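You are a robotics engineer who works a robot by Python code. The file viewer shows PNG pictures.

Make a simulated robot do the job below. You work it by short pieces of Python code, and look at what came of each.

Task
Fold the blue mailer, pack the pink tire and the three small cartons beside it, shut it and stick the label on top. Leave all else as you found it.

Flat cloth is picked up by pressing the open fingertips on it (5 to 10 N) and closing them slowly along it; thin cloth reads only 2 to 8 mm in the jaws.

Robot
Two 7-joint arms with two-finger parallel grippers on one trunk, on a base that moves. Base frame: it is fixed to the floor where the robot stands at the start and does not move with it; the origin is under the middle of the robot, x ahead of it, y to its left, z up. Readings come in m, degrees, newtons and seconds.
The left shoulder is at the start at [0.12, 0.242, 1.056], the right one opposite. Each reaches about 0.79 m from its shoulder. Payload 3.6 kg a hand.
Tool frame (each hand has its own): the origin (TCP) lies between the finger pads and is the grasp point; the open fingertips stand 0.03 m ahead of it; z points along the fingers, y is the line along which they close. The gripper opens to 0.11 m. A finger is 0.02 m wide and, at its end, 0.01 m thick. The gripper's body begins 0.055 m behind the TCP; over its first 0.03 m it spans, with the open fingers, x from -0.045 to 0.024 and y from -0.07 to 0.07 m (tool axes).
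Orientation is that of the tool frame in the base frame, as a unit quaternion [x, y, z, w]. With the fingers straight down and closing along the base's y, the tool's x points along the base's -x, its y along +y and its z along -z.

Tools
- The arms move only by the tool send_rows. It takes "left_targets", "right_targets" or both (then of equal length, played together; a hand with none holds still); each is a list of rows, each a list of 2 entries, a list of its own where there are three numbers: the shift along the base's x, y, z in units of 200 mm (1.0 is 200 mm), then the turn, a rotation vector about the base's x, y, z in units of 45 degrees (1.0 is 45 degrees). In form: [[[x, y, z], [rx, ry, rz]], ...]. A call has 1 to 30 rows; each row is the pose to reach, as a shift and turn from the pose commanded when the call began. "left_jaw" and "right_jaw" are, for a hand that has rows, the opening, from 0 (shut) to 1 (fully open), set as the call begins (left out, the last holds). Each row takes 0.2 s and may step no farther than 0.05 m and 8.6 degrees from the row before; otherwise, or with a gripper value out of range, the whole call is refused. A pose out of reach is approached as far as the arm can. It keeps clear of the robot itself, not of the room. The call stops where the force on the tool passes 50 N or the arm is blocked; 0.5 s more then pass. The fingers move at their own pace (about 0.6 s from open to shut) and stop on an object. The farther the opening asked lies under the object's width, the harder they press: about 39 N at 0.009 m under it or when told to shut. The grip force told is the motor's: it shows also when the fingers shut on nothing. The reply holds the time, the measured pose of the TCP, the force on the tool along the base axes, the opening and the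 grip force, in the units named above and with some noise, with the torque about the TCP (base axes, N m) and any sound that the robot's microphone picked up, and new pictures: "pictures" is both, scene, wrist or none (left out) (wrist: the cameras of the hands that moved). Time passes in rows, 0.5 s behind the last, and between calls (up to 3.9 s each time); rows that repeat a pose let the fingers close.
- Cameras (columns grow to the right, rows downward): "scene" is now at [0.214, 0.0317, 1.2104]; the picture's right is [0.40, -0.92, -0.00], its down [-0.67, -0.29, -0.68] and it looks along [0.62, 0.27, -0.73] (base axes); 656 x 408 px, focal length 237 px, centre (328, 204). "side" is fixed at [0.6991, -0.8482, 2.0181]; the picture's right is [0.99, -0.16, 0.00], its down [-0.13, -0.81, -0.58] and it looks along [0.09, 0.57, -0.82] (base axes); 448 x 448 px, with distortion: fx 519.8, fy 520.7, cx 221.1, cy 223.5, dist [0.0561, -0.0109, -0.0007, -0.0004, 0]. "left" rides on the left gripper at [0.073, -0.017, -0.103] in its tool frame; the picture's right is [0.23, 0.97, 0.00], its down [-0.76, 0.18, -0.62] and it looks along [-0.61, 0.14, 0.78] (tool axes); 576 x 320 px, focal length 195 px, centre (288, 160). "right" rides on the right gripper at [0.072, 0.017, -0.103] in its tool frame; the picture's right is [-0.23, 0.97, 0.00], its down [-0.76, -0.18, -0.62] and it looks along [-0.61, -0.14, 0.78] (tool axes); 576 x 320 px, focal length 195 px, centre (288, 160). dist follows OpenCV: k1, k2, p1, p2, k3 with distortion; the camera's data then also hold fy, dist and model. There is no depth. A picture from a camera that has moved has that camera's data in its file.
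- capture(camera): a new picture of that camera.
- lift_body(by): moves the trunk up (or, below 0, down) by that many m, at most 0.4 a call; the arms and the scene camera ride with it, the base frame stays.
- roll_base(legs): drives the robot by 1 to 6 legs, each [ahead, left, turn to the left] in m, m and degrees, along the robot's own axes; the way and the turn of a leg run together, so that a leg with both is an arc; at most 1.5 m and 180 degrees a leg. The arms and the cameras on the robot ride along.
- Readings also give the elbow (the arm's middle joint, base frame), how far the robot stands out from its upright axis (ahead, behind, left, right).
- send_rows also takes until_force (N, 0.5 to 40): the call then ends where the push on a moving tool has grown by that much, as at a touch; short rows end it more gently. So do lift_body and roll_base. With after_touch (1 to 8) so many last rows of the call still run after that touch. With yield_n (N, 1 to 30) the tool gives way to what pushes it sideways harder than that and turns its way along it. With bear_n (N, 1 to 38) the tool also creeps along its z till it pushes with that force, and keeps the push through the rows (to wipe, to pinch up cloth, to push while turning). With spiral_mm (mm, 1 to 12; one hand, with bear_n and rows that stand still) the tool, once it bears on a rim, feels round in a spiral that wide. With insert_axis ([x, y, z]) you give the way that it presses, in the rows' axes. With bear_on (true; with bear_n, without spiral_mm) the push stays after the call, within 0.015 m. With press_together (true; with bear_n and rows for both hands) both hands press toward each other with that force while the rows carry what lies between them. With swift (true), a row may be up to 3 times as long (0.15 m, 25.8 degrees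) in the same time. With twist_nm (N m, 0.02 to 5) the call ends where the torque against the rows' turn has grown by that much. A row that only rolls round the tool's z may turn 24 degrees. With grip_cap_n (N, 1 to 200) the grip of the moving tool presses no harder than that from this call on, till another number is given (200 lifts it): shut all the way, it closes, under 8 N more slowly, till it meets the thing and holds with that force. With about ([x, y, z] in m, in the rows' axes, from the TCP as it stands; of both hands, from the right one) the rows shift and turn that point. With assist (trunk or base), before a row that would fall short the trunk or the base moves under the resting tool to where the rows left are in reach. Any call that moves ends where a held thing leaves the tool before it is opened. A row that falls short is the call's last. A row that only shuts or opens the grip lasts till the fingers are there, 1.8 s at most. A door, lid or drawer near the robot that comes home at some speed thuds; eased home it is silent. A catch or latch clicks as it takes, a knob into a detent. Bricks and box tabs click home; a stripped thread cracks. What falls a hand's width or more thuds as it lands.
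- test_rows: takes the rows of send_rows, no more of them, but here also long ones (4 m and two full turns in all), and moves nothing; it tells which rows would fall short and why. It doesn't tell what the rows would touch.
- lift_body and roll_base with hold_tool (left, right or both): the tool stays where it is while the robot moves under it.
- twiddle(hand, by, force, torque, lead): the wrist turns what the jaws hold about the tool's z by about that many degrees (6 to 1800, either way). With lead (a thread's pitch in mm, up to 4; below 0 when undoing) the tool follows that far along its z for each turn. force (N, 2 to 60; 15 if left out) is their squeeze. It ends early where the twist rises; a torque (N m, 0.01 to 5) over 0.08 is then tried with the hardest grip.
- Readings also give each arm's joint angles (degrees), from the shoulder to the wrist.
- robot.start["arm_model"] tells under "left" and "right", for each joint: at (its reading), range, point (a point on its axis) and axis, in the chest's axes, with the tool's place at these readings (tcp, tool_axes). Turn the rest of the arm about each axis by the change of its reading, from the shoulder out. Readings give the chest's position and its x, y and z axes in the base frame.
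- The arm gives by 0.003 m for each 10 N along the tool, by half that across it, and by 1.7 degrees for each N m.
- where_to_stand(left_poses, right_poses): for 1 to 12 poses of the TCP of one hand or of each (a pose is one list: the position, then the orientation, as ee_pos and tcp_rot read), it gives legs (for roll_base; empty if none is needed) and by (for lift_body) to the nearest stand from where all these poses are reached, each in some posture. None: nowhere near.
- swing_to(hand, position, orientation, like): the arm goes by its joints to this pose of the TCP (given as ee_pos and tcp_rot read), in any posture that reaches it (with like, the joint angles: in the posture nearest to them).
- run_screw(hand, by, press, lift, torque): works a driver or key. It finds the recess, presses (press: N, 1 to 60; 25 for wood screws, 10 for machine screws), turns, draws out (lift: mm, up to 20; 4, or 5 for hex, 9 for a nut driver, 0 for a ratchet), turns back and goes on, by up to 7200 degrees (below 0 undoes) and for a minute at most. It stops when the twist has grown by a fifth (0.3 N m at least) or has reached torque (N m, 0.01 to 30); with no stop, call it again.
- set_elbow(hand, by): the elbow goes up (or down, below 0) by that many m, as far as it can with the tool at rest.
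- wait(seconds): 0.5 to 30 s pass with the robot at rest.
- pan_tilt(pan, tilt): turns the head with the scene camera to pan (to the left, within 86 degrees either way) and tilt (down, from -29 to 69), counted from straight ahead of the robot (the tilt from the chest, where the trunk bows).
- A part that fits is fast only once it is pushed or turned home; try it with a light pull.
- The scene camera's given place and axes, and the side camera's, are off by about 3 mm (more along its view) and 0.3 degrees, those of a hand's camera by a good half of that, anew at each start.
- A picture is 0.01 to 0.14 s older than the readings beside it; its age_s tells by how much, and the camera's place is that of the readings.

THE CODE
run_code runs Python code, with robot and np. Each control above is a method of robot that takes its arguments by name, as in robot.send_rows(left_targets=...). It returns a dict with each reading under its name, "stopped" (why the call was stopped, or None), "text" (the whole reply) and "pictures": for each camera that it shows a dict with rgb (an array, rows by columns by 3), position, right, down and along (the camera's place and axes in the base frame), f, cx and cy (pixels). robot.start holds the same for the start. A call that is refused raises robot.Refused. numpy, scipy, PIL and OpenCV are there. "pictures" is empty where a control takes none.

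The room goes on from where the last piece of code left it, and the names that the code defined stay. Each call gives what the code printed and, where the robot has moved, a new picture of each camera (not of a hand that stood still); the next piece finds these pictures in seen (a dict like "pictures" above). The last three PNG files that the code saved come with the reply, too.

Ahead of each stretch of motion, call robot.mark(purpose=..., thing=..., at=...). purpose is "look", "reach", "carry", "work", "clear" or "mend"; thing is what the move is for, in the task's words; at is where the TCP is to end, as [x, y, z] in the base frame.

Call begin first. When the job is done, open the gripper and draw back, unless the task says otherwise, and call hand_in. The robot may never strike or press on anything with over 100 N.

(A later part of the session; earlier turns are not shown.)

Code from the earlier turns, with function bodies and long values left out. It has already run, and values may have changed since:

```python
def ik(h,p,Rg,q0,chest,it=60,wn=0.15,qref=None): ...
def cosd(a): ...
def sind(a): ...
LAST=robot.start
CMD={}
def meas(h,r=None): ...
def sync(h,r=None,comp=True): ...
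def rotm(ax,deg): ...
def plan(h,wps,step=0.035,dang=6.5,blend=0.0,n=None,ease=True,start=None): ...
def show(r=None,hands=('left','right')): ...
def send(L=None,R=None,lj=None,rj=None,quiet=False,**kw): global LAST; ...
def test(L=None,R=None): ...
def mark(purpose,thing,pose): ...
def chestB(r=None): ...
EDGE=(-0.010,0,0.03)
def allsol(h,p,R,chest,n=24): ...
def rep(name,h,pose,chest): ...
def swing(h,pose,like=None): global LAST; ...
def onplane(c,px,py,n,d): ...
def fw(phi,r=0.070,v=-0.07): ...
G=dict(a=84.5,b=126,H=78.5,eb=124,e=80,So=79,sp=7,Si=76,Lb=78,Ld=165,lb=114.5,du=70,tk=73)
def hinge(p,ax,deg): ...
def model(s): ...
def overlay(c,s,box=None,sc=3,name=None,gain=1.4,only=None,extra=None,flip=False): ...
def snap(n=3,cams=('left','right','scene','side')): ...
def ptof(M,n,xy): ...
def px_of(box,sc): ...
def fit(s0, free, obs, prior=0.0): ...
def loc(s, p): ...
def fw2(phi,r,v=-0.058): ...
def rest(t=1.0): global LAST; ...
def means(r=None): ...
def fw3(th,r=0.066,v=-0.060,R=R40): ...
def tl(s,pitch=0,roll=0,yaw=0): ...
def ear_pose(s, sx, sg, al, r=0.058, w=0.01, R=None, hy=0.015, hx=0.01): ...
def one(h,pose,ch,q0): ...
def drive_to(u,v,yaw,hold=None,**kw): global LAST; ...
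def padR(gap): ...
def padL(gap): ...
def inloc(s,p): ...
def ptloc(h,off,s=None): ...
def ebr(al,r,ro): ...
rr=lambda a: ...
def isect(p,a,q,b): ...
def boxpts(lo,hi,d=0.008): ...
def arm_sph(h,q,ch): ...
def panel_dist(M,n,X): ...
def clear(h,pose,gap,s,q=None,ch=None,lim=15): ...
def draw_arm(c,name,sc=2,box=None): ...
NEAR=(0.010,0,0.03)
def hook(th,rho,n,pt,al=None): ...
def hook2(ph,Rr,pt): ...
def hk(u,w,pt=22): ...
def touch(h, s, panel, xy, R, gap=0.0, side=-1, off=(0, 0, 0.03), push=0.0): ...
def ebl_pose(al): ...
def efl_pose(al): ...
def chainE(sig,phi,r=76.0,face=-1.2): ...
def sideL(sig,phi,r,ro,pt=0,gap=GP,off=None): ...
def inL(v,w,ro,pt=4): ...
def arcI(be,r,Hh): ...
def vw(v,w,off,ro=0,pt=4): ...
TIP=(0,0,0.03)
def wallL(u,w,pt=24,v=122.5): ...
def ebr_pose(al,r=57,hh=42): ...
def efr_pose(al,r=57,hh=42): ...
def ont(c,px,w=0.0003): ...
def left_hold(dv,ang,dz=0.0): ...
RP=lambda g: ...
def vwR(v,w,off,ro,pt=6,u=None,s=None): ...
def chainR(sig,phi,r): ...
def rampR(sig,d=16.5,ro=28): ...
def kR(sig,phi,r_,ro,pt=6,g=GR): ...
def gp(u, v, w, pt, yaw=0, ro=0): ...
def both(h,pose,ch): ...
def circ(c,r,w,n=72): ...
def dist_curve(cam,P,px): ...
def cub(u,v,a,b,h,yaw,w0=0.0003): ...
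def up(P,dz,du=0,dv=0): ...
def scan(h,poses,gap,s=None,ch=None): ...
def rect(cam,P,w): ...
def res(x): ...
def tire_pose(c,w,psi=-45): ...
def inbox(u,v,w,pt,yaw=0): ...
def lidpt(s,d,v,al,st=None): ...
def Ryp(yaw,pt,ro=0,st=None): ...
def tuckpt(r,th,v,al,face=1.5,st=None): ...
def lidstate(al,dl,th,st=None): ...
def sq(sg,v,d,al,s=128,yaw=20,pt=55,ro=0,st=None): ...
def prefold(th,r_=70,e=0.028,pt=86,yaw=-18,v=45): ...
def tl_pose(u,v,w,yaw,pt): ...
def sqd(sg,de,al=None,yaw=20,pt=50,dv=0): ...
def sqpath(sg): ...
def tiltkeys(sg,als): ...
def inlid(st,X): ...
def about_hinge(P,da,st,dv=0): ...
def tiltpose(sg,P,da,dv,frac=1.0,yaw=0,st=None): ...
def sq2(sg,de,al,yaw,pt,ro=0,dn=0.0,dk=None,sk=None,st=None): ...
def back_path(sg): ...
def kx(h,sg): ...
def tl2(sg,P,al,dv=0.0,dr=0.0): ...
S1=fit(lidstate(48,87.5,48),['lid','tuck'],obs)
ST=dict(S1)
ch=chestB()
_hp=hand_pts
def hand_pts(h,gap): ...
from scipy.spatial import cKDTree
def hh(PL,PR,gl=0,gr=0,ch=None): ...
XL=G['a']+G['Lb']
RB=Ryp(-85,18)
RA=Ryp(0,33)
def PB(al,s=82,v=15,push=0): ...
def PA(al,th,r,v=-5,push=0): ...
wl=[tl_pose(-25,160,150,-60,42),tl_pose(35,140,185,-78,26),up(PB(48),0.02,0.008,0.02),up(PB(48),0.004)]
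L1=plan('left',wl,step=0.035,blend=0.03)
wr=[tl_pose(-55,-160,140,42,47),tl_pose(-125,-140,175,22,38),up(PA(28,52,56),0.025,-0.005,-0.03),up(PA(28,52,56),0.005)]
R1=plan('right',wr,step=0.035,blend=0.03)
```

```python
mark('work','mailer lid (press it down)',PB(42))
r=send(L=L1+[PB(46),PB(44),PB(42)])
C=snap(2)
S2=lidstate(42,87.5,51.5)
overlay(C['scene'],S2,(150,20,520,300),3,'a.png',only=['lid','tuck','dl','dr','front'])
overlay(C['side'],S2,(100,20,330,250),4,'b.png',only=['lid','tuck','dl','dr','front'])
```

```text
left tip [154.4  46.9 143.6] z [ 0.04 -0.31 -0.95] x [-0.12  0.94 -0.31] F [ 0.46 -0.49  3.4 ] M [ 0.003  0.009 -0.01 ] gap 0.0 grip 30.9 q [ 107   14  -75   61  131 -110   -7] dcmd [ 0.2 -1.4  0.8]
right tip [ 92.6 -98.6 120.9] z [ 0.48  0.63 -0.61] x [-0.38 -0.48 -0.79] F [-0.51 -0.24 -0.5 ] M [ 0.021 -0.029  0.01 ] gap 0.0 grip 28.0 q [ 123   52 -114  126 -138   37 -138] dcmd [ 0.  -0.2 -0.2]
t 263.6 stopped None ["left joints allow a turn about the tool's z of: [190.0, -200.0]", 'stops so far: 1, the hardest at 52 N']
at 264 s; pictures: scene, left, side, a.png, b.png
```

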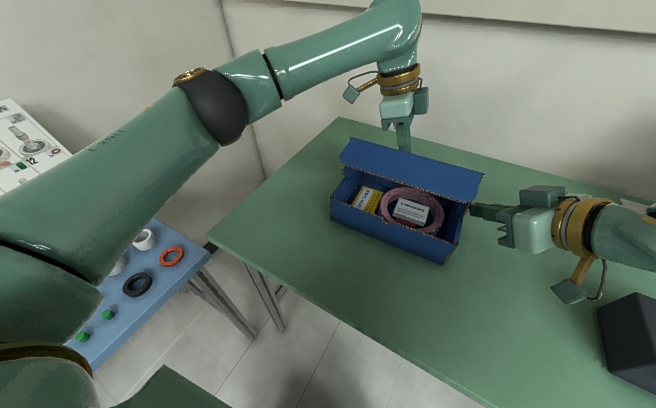

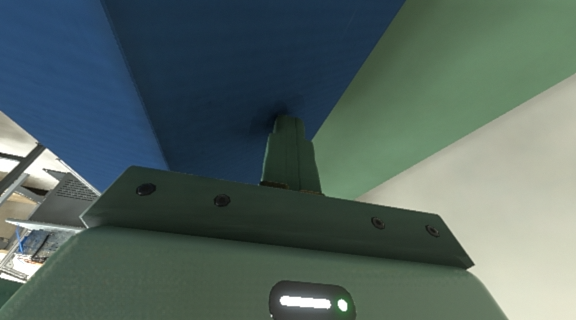

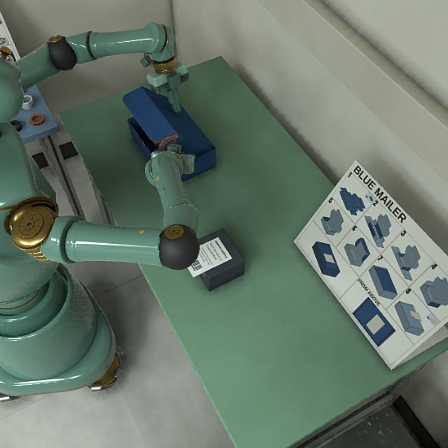

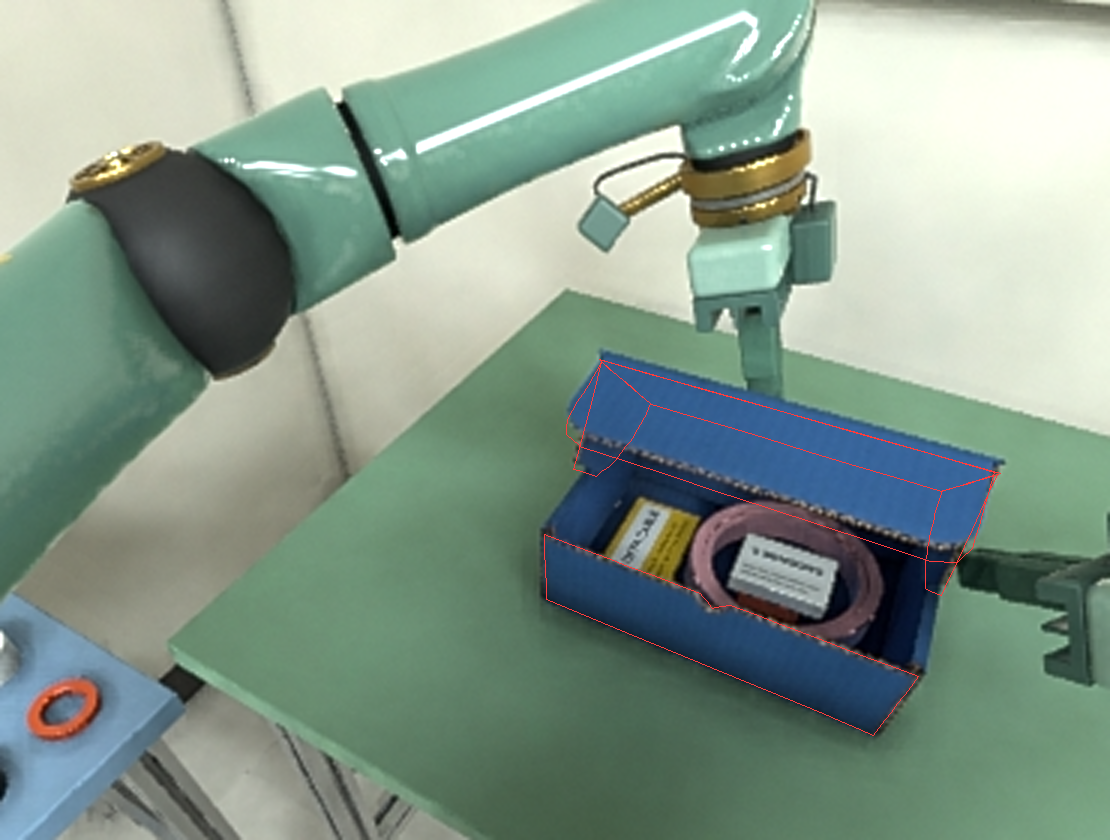

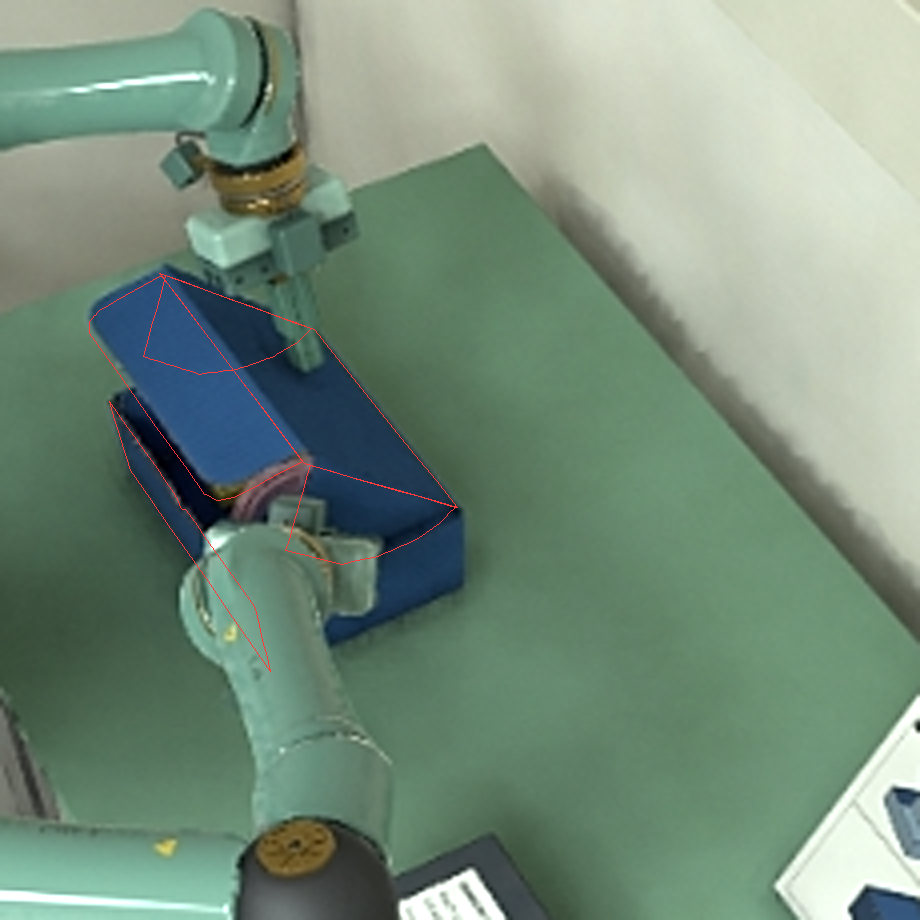

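```python
wr=[tl_pose(-48,-158,140,36,44),tl_pose(-105,-138,178,12,34),up(PA(29,52,56),0.028,-0.003,-0.035),up(PA(29,52,56),0.005)]
R1=plan('right',wr,step=0.035,blend=0.03); n=len(R1)
als=[41,39,36,33,30,28,26.5]; als=als+[26.5]*(n-len(als))
ok=True
for i,P in enumerate(R1):
    c=clear('right',P,0,lidstate(als[i]+2,88,52),lim=15); m=one('right',P,ch,LAST['right_joint angles']); print(i,c,m,hh(PB(als[i]),P))
    if (c and i<n-1) or '!' in m: ok=False
if ok:
    mark('reach','mailer tuck flap',R1[-1])
    r=send(L=[PB(a) for a in als],R=R1)
    C=snap(2)
    S2=lidstate(28.5,87.5,51.5)
    overlay(C['scene'],S2,(150,20,520,300),3,'a.png',only=['lid','tuck','front'])
    overlay(C['side'],S2,(100,20,330,250),4,'b.png',only=['lid','tuck','front'])
    overlay(C['right'],S2,None,2,'c.png',only=['lid','tuck','front'])
```

```text
0 {} j4:17 [134, 188, 242]
1 {} j4:14 [132, 189, 242]
2 {} j4:13 [128, 186, 240]
3 {} j4:11 [123, 178, 234]
4 {} j4:10 [117, 169, 227]
5 {} j4:10 [114, 162, 222]
6 {} j4:11 [108, 154, 215]
7 {} j4:14 [92, 137, 197]
8 {} j4:19 [82, 120, 178]
9 {} j4:25 [80, 109, 163]
10 {} j2:26 [74, 96, 144]
11 {} j2:24 [71, 89, 136]
left tip [139.9  48.3 125.5] z [ 0.04 -0.31 -0.95] x [-0.12  0.94 -0.31] F [ 0.5  -0.39  3.7 ] M [-0.006  0.013  0.01 ] gap 0.0 grip 30.0 q [ 105   18  -76   68  129 -107   -5] dcmd [1.4 0.6 1. ]
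right tip [  1.8  21.7 142.1] z [ 0.54  0.02 -0.84] x [-0.84 -0.04 -0.54] F [ 0.26  0.44 -0.1 ] M [ 0.007  0.019 -0.04 ] gap 0.0 grip 28.3 q [ 135    2 -105  112 -128   96  -94] dcmd [-1.3 -0.5  1.4]
t 266.4 stopped None ["left joints allow a turn about the tool's z of: [190.0, -200.0]", "right joints allow a turn about the tool's z of: [290.0, -90.0]", 'stops so far: 1, the hardest at 52 N']
at 266 s; pictures: scene, right, left, side, a.png, b.png, c.png
```

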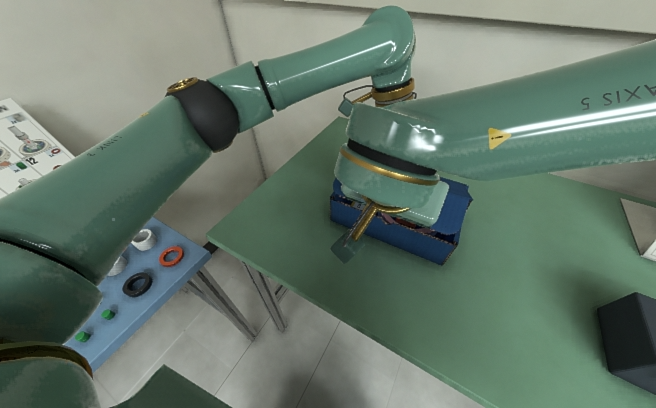

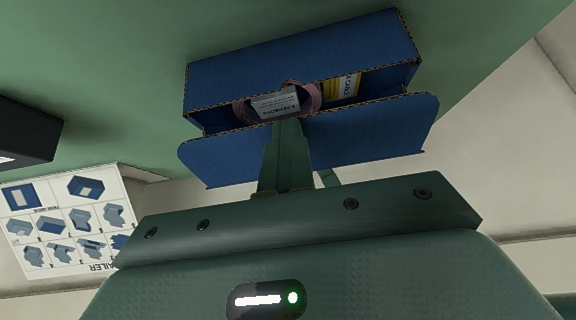

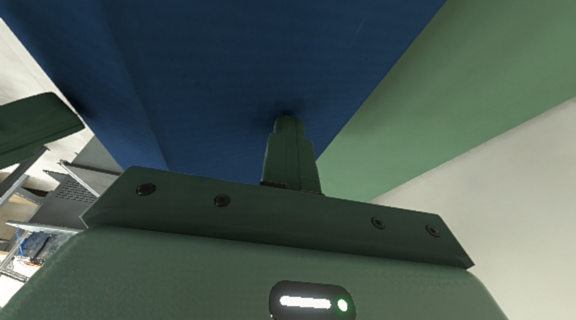

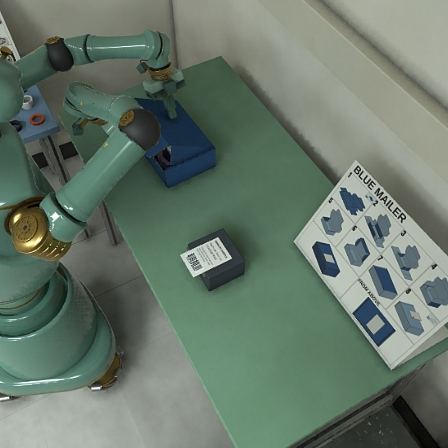

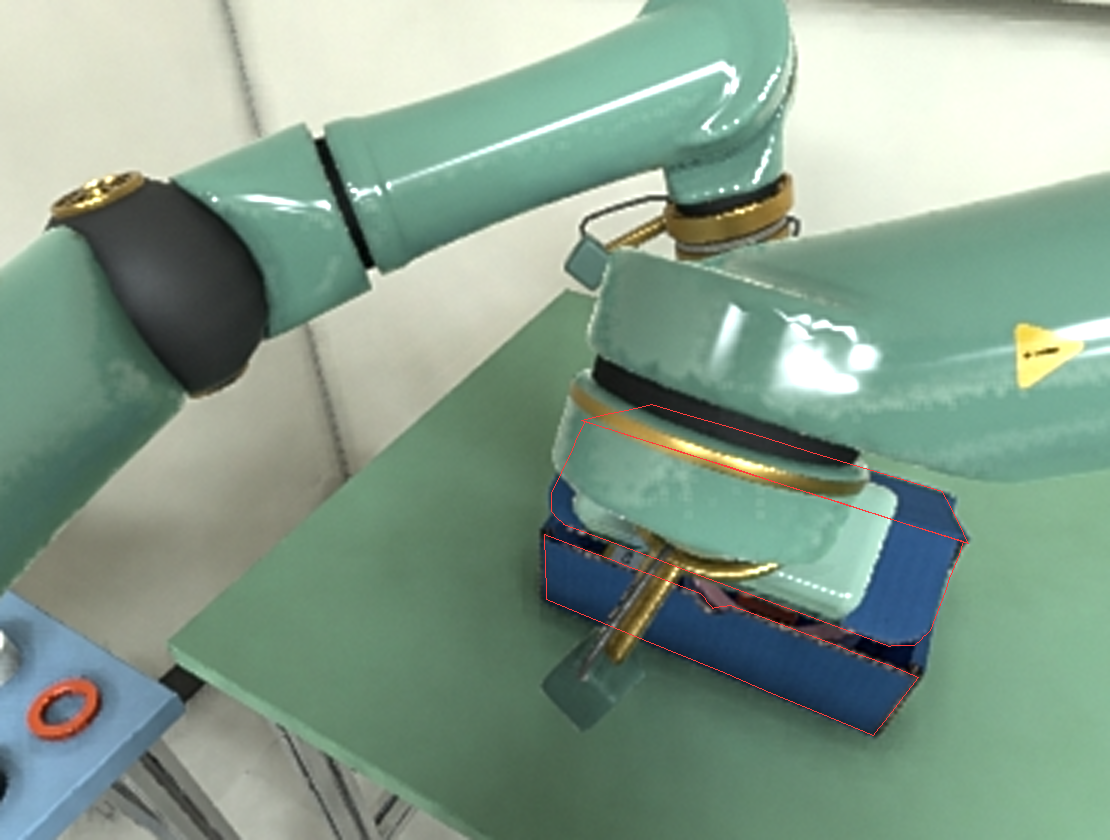

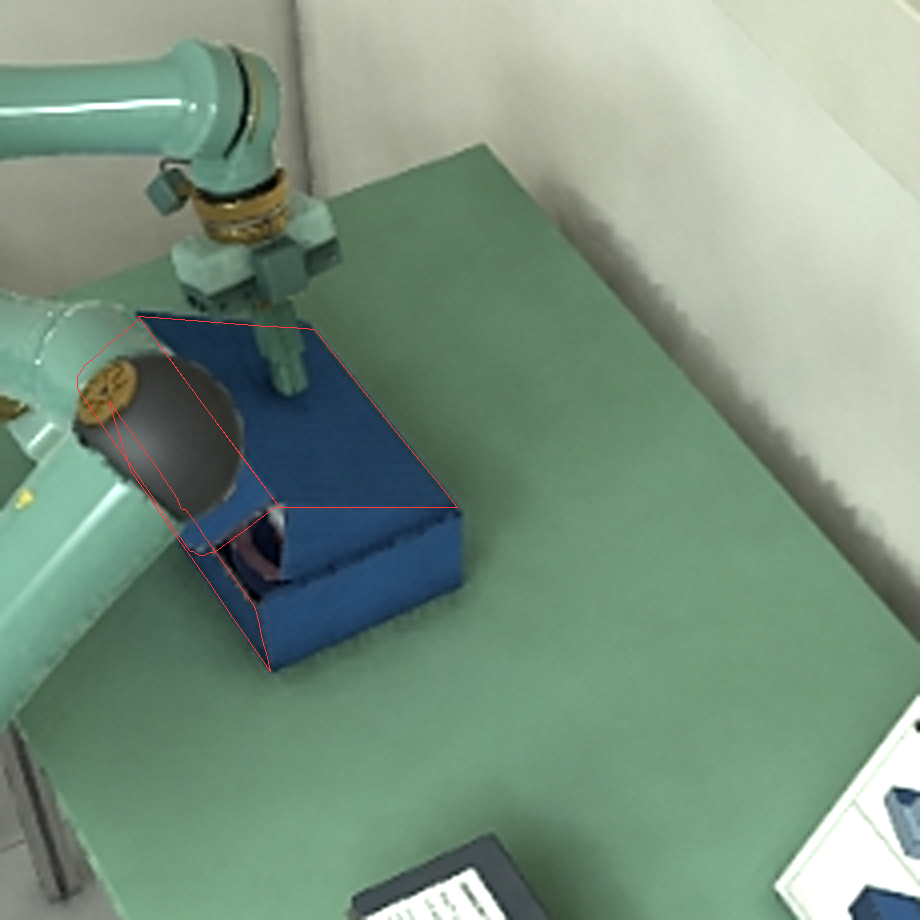

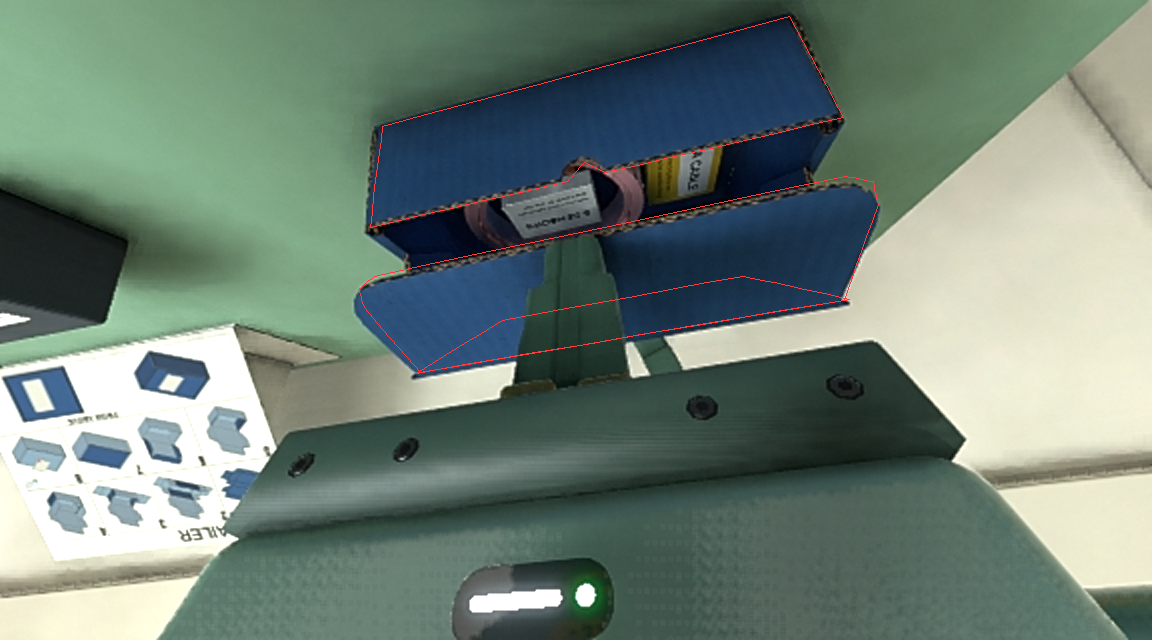

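```python
seq=[(29,54,55),(29,61,53),(29,69,51),(29,77,49),(29,85,47),(29,92,45),(29,98,43),(28.5,103,42),(28,106,41)]
R1=[PA(*x) for x in seq]
mark('work','mailer tuck flap (fold it under)',R1[-1])
r=send(R=R1); show(r,['left'])
C=snap(2)
S2=lidstate(28.5,87.5,102)
overlay(C['left'],S2,None,2,'a.png',only=['lid','tuck','front'])
overlay(C['side'],S2,(100,20,330,250),4,'b.png',only=['lid','tuck','front'])
overlay(C['right'],S2,(130,0,500,220),3,'c.png',only=['lid','tuck','front'])
```

```text
left tip [140.2  48.5 125.4] z [ 0.04 -0.3  -0.95] x [-0.12  0.94 -0.31] F [ 3.08 -0.89  3.2 ] M [ 0.011 -0.089 -0.03 ] gap 0.0 grip 29.9 q [ 104   17  -76   68  129 -107   -5] dcmd [1.6 0.7 1. ]
right tip [ 43.5  23.  111.4] z [ 0.54  0.03 -0.84] x [-0.84 -0.04 -0.54] F [-4.96  0.4   1.8 ] M [0.001 0.063 0.02 ] gap 0.0 grip 27.6 q [ 130    3 -110  106 -130   90  -97] dcmd [-1.1 -1.1 -0.5]
t 268.5 stopped None ["right joints allow a turn about the tool's z of: [290.0, -90.0]", 'stops so far: 1, the hardest at 52 N']
left tip [140.2  48.5 125.4] z [ 0.04 -0.3  -0.95] x [-0.12  0.94 -0.31] F [ 3.08 -0.89  3.2 ] M [ 0.011 -0.089 -0.03 ] gap 0.0 grip 29.9 q [ 104   17  -76   68  129 -107   -5] dcmd [1.6 0.7 1. ]
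t 268.5 stopped None ["right joints allow a turn about the tool's z of: [290.0, -90.0]", 'stops so far: 1, the hardest at 52 N']
at 269 s; pictures: scene, right, side, a.png, b.png, c.png
```

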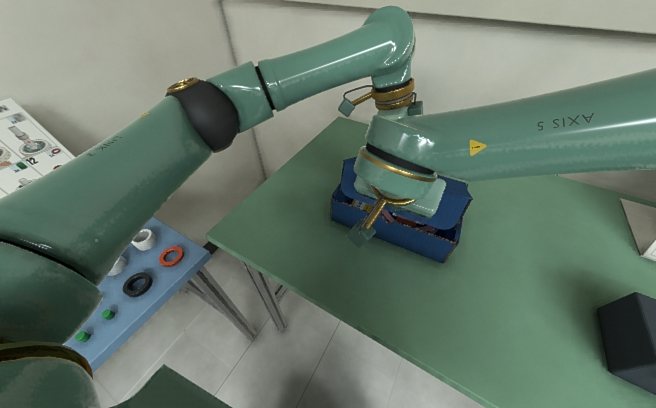

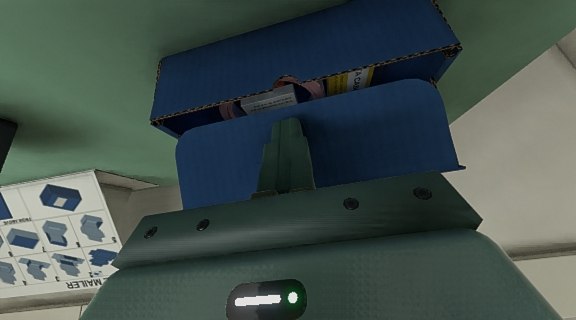

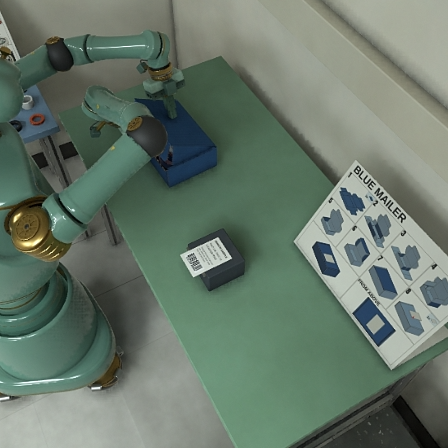

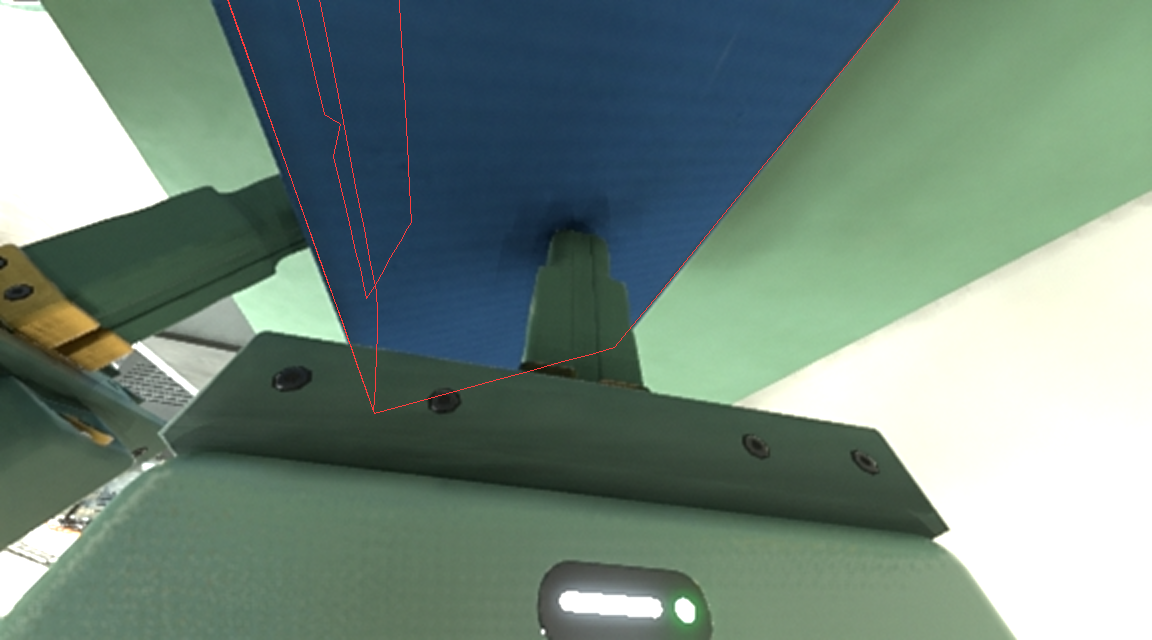

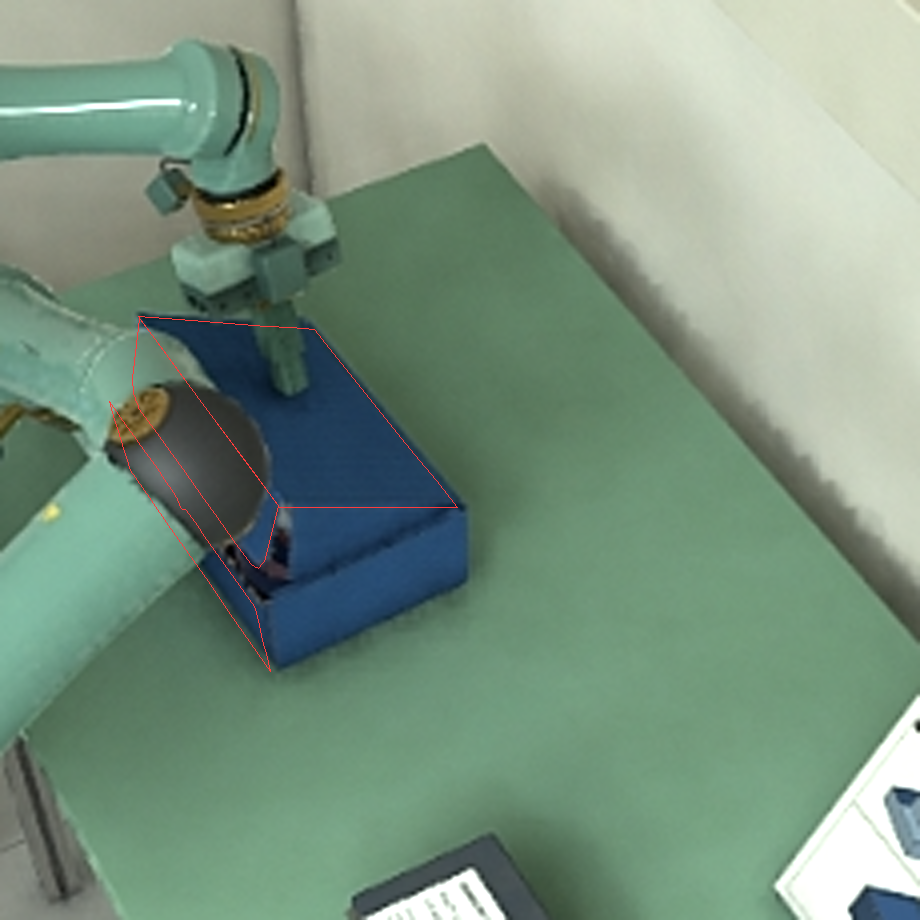

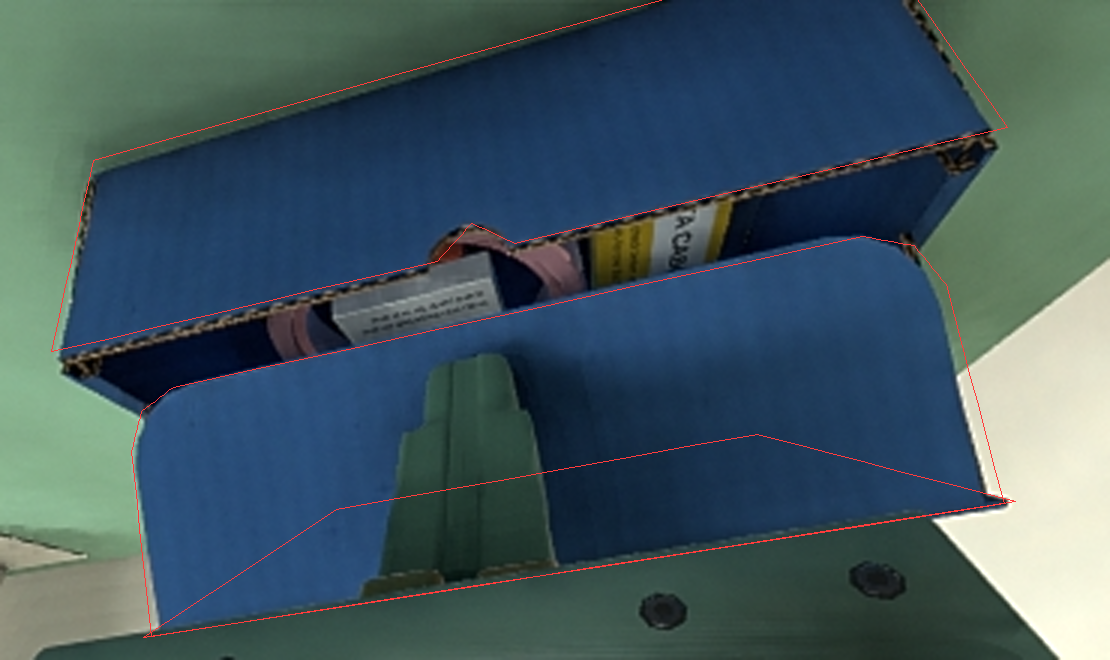

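```python
prr=px_of((130,0,500,220),3); pl=px_of((0,0,576,320),2); pd=px_of((100,20,330,250),4)
a_,H_,eb=G['a'],G['H'],G['eb']; x1=XL; x2=XL+165; x3=x2+70; lb=G['lb']
obs=[(C['right'],prr(150,338),'front',(-a_-H_,-100),(-a_-H_,100)),(C['right'],prr(850,168),'front',(-a_-H_,-100),(-a_-H_,100)),
(C['right'],prr(63,360),'front',(-a_-H_,-eb)),(C['right'],prr(993,137),'front',(-a_-H_,eb)),
(C['right'],prr(96,177),'base',(-a_,-eb,0)),(C['right'],prr(640,11),'base',(-a_,-eb,0),(-a_,eb,0)),
(C['right'],prr(250,372),'tuck',(x3,90,0),(x3,-90,0)),(C['right'],prr(800,245),'tuck',(x3,90,0),(x3,-90,0)),
(C['right'],prr(1008,503),'lid',(x2,lb)),
(C['left'],pl(212,0),'lid',(x2,lb,0),(x2,-lb,0)),(C['left'],pl(342,340),'lid',(x2,lb,0),(x2,-lb,0)),
(C['left'],pl(903,0),'lid',(x1,lb,0),(x1,-lb,0)),
(C['side'],pd(138,314),'lid',(x2,lb))]
S2=fit(lidstate(28.5,87.5,102),['u','v','yaw','lid','tuck','front'],obs,prior=0.02); al=180-S2['back']-S2['lid']; print(al)
th=S2['tuck']; print('tip R',np.hypot(165+70*cosd(th),70*sind(th)),'tip local',inloc(S2,tuckpt(70,th,0,al,st=S2))*1000, 'front inner top u',-84.5-78.5*cosd(S2['front'])+1.5)
print(inlid(S2,meas('right')[0]+meas('right')[1]@np.array(EDGE)),inlid(S2,meas('left')[0]+meas('left')[1]@np.array(TIP)))
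overlay(C['right'],S2,(130,0,500,220),3,'c.png',only=['lid','tuck','front']);
```

```text
{'u': 121.5, 'v': 31.1, 'yaw': 3.4, 'lid': 63.5, 'tuck': 99.2, 'front': 87.9} res [-1.3 -0.4 -1.   1.3 -0.  -1.  -0.7 -3.8  3.6 -0.   0.   1.1  0.7  3.
  3.8 -1.3  0.   1. ]
28.801394346690095
tip R 168.6502339521505 tip local [-8.19027710e+01  2.00242568e-15  9.35026319e+01] front inner top u -85.87961114323738
[155.9  43.4  -3.6] [81.5 -7.3 16.2]
at 269 s; pictures: c.png
```

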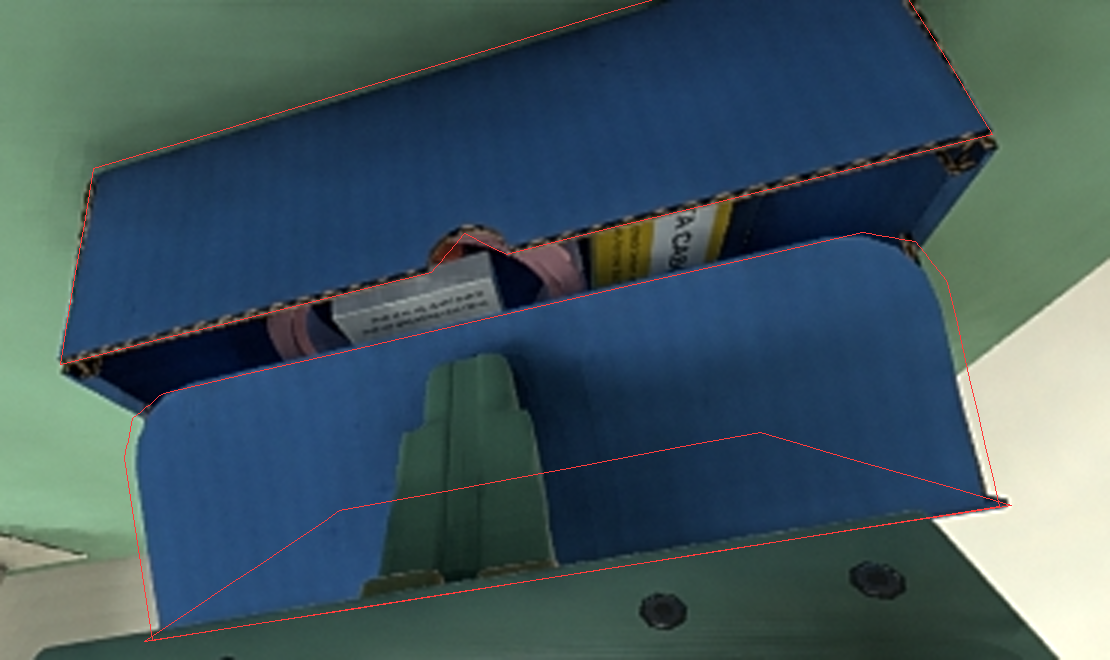

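```python
ST=dict(S2); A0=CMD['right']; B0=CMD['left']
def dA(al,th,r): return (A0[0]+tuckpt(r,th,0,al)-tuckpt(44,99.2,0,28.8),A0[1])
def dB(al): return (B0[0]+lidpt(81.5,-5,0,al)-lidpt(81.5,-5,0,28.8),B0[1])
seq=[(28.2,101.5,43.5),(26.6,103,43),(24.6,103.5,42),(22.6,103.5,41),(21,103,40)]
R1=[dA(*x) for x in seq]; L1=[dB(x[0]) for x in seq]
print(inloc(ST,R1[-1][0]+R1[-1][1]@np.array(NEAR))*1000)
mark('work','mailer lid (lower the tuck flap in)',L1[-1])
r=send(L=L1,R=R1)
C=snap(2)
S3=lidstate(21,87.5,103)
overlay(C['scene'],None,(300,150,500,290),5,'a.png',only=['lid','tuck','front'])
overlay(C['side'],S3,(100,60,260,220),6,'b.png',only=['lid','front'])
overlay(C['right'],None,(130,0,500,220),3,'c.png',only=['lid','tuck','front']);
```

```text
[-85.74424834  -2.45683859  87.402393  ]
left tip [135.6  48.1 115.9] z [ 0.04 -0.3  -0.95] x [-0.12  0.94 -0.31] F [ 3.17 -1.24  2.3 ] M [-0.046 -0.069  0.05 ] gap 0.0 grip 30.3 q [ 103   18  -76   70  128 -106   -5] dcmd [2.3 0.7 1.2]
right tip [42.4 22.7 92.1] z [ 0.54  0.02 -0.84] x [-0.84 -0.04 -0.54] F [-3.58 -0.2   0.9 ] M [-0.005  0.076  0.01 ] gap 0.0 grip 27.7 q [ 128    2 -111  106 -132   89  -94] dcmd [-1.9 -1.2 -0.9]
t 269.8 stopped None ["left joints allow a turn about the tool's z of: [190.0, -200.0]", "right joints allow a turn about the tool's z of: [290.0, -90.0]", 'stops so far: 1, the hardest at 52 N']
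at 270 s; pictures: scene, right, left, side, a.png, b.png, c.png
```

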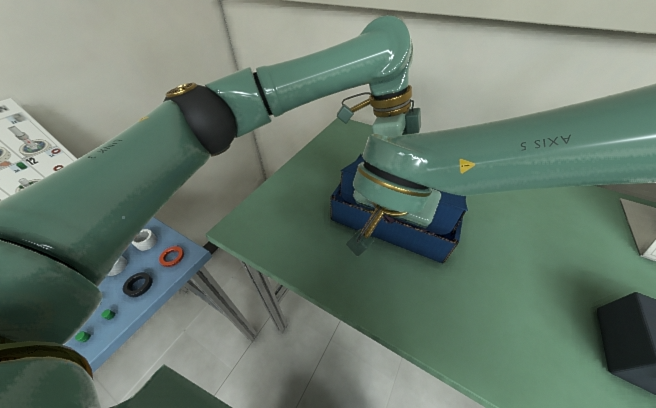

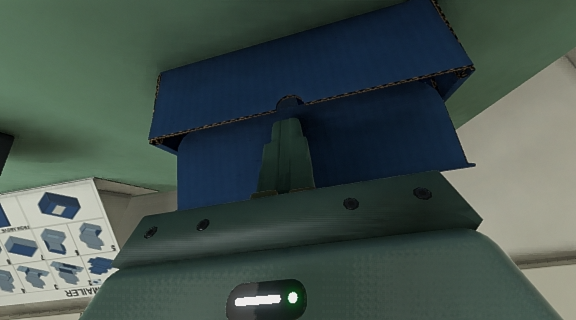

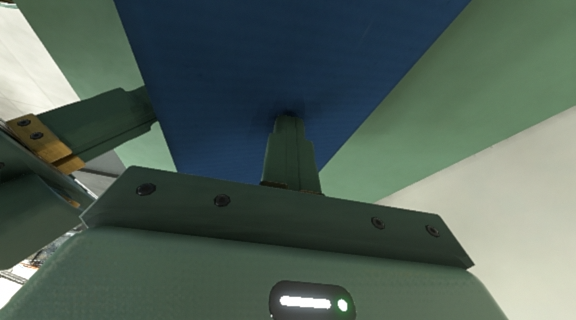

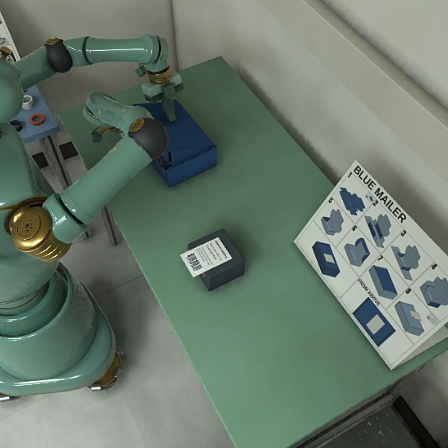

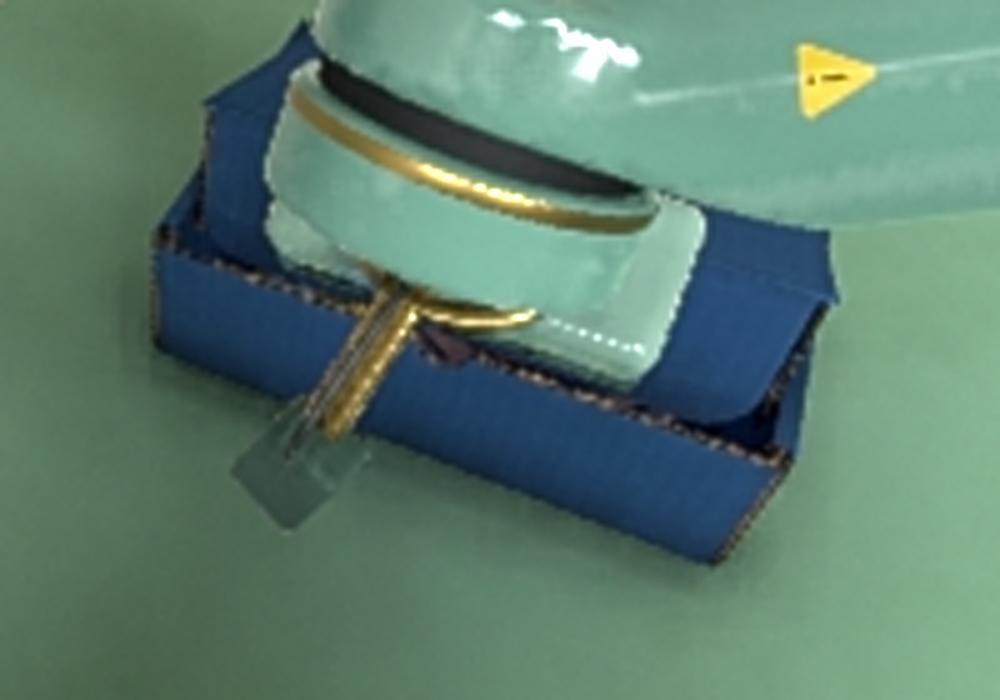

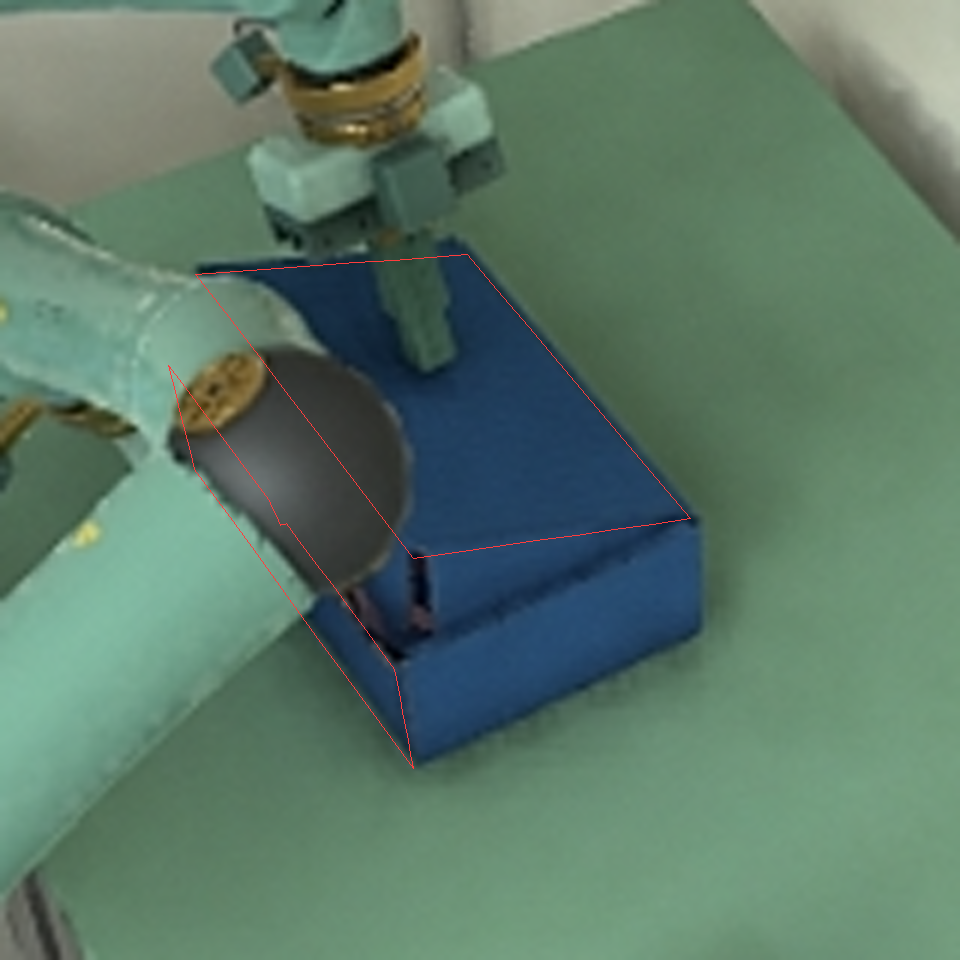

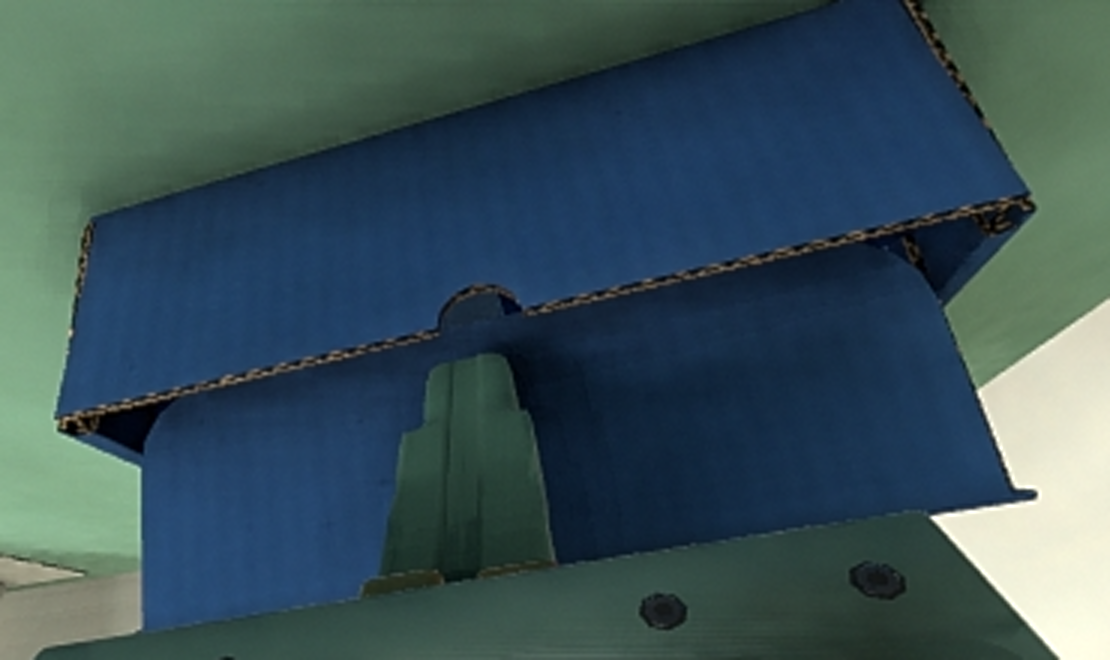

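```python
A1=CMD['right']; ex=rotm([0,0,1],ST['yaw'])@np.array([1,0,0.]); ez=np.array([0,0,1.])
als=[19.5,17.5,15.5,13,10,7,4,2,1]
mv=[(0,-1.5),(-1.5,-2),(-4,-2),(-10,1),(-22,8),(-36,18),(-48,28),(-56,35),(-60,38)]
R1=[(A1[0]+(ex*a+ez*b)/1000,A1[1]) for a,b in mv]; L1=[dB(a) for a in als]
print([one('right',P,ch,LAST['right_joint angles']) for P in R1[-2:]])
mark('work','mailer lid (press it shut)',L1[-1])
r=send(L=L1,R=R1)
C=snap(2)
S3=lidstate(1,87.5,90)
overlay(C['left'],S3,None,2,'a.png',only=['lid','front','sl','sr'])
overlay(C['side'],S3,(100,60,260,220),6,'b.png',only=['lid','front'])
overlay(C['right'],S3,(130,0,500,220),3,'c.png',only=['lid','front']);
```

```text
['j2:23', 'j2:23']
left tip [126.6  48.1  89.5] z [ 0.04 -0.31 -0.95] x [-0.12  0.94 -0.31] F [1.35 0.79 3.9 ] M [ 0.05  -0.007 -0.04 ] gap 0.0 grip 29.8 q [ 102   20  -78   73  125 -102   -5] dcmd [0.5 1.1 2.2]
right tip [-15.8  18.9 131.2] z [ 0.54  0.03 -0.84] x [-0.84 -0.04 -0.54] F [-1.08 -0.04 -0.2 ] M [-0.022 -0.003  0.   ] gap 0.0 grip 28.2 q [ 135    1 -105  115 -128   96  -90] dcmd [-0.2 -1.7  0.1]
t 272.0 stopped None ["left joints allow a turn about the tool's z of: [180.0, -210.0]", "right joints allow a turn about the tool's z of: [290.0, -90.0]", 'stops so far: 1, the hardest at 52 N']
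at 272 s; pictures: scene, right, left, side, a.png, b.png, c.png
```

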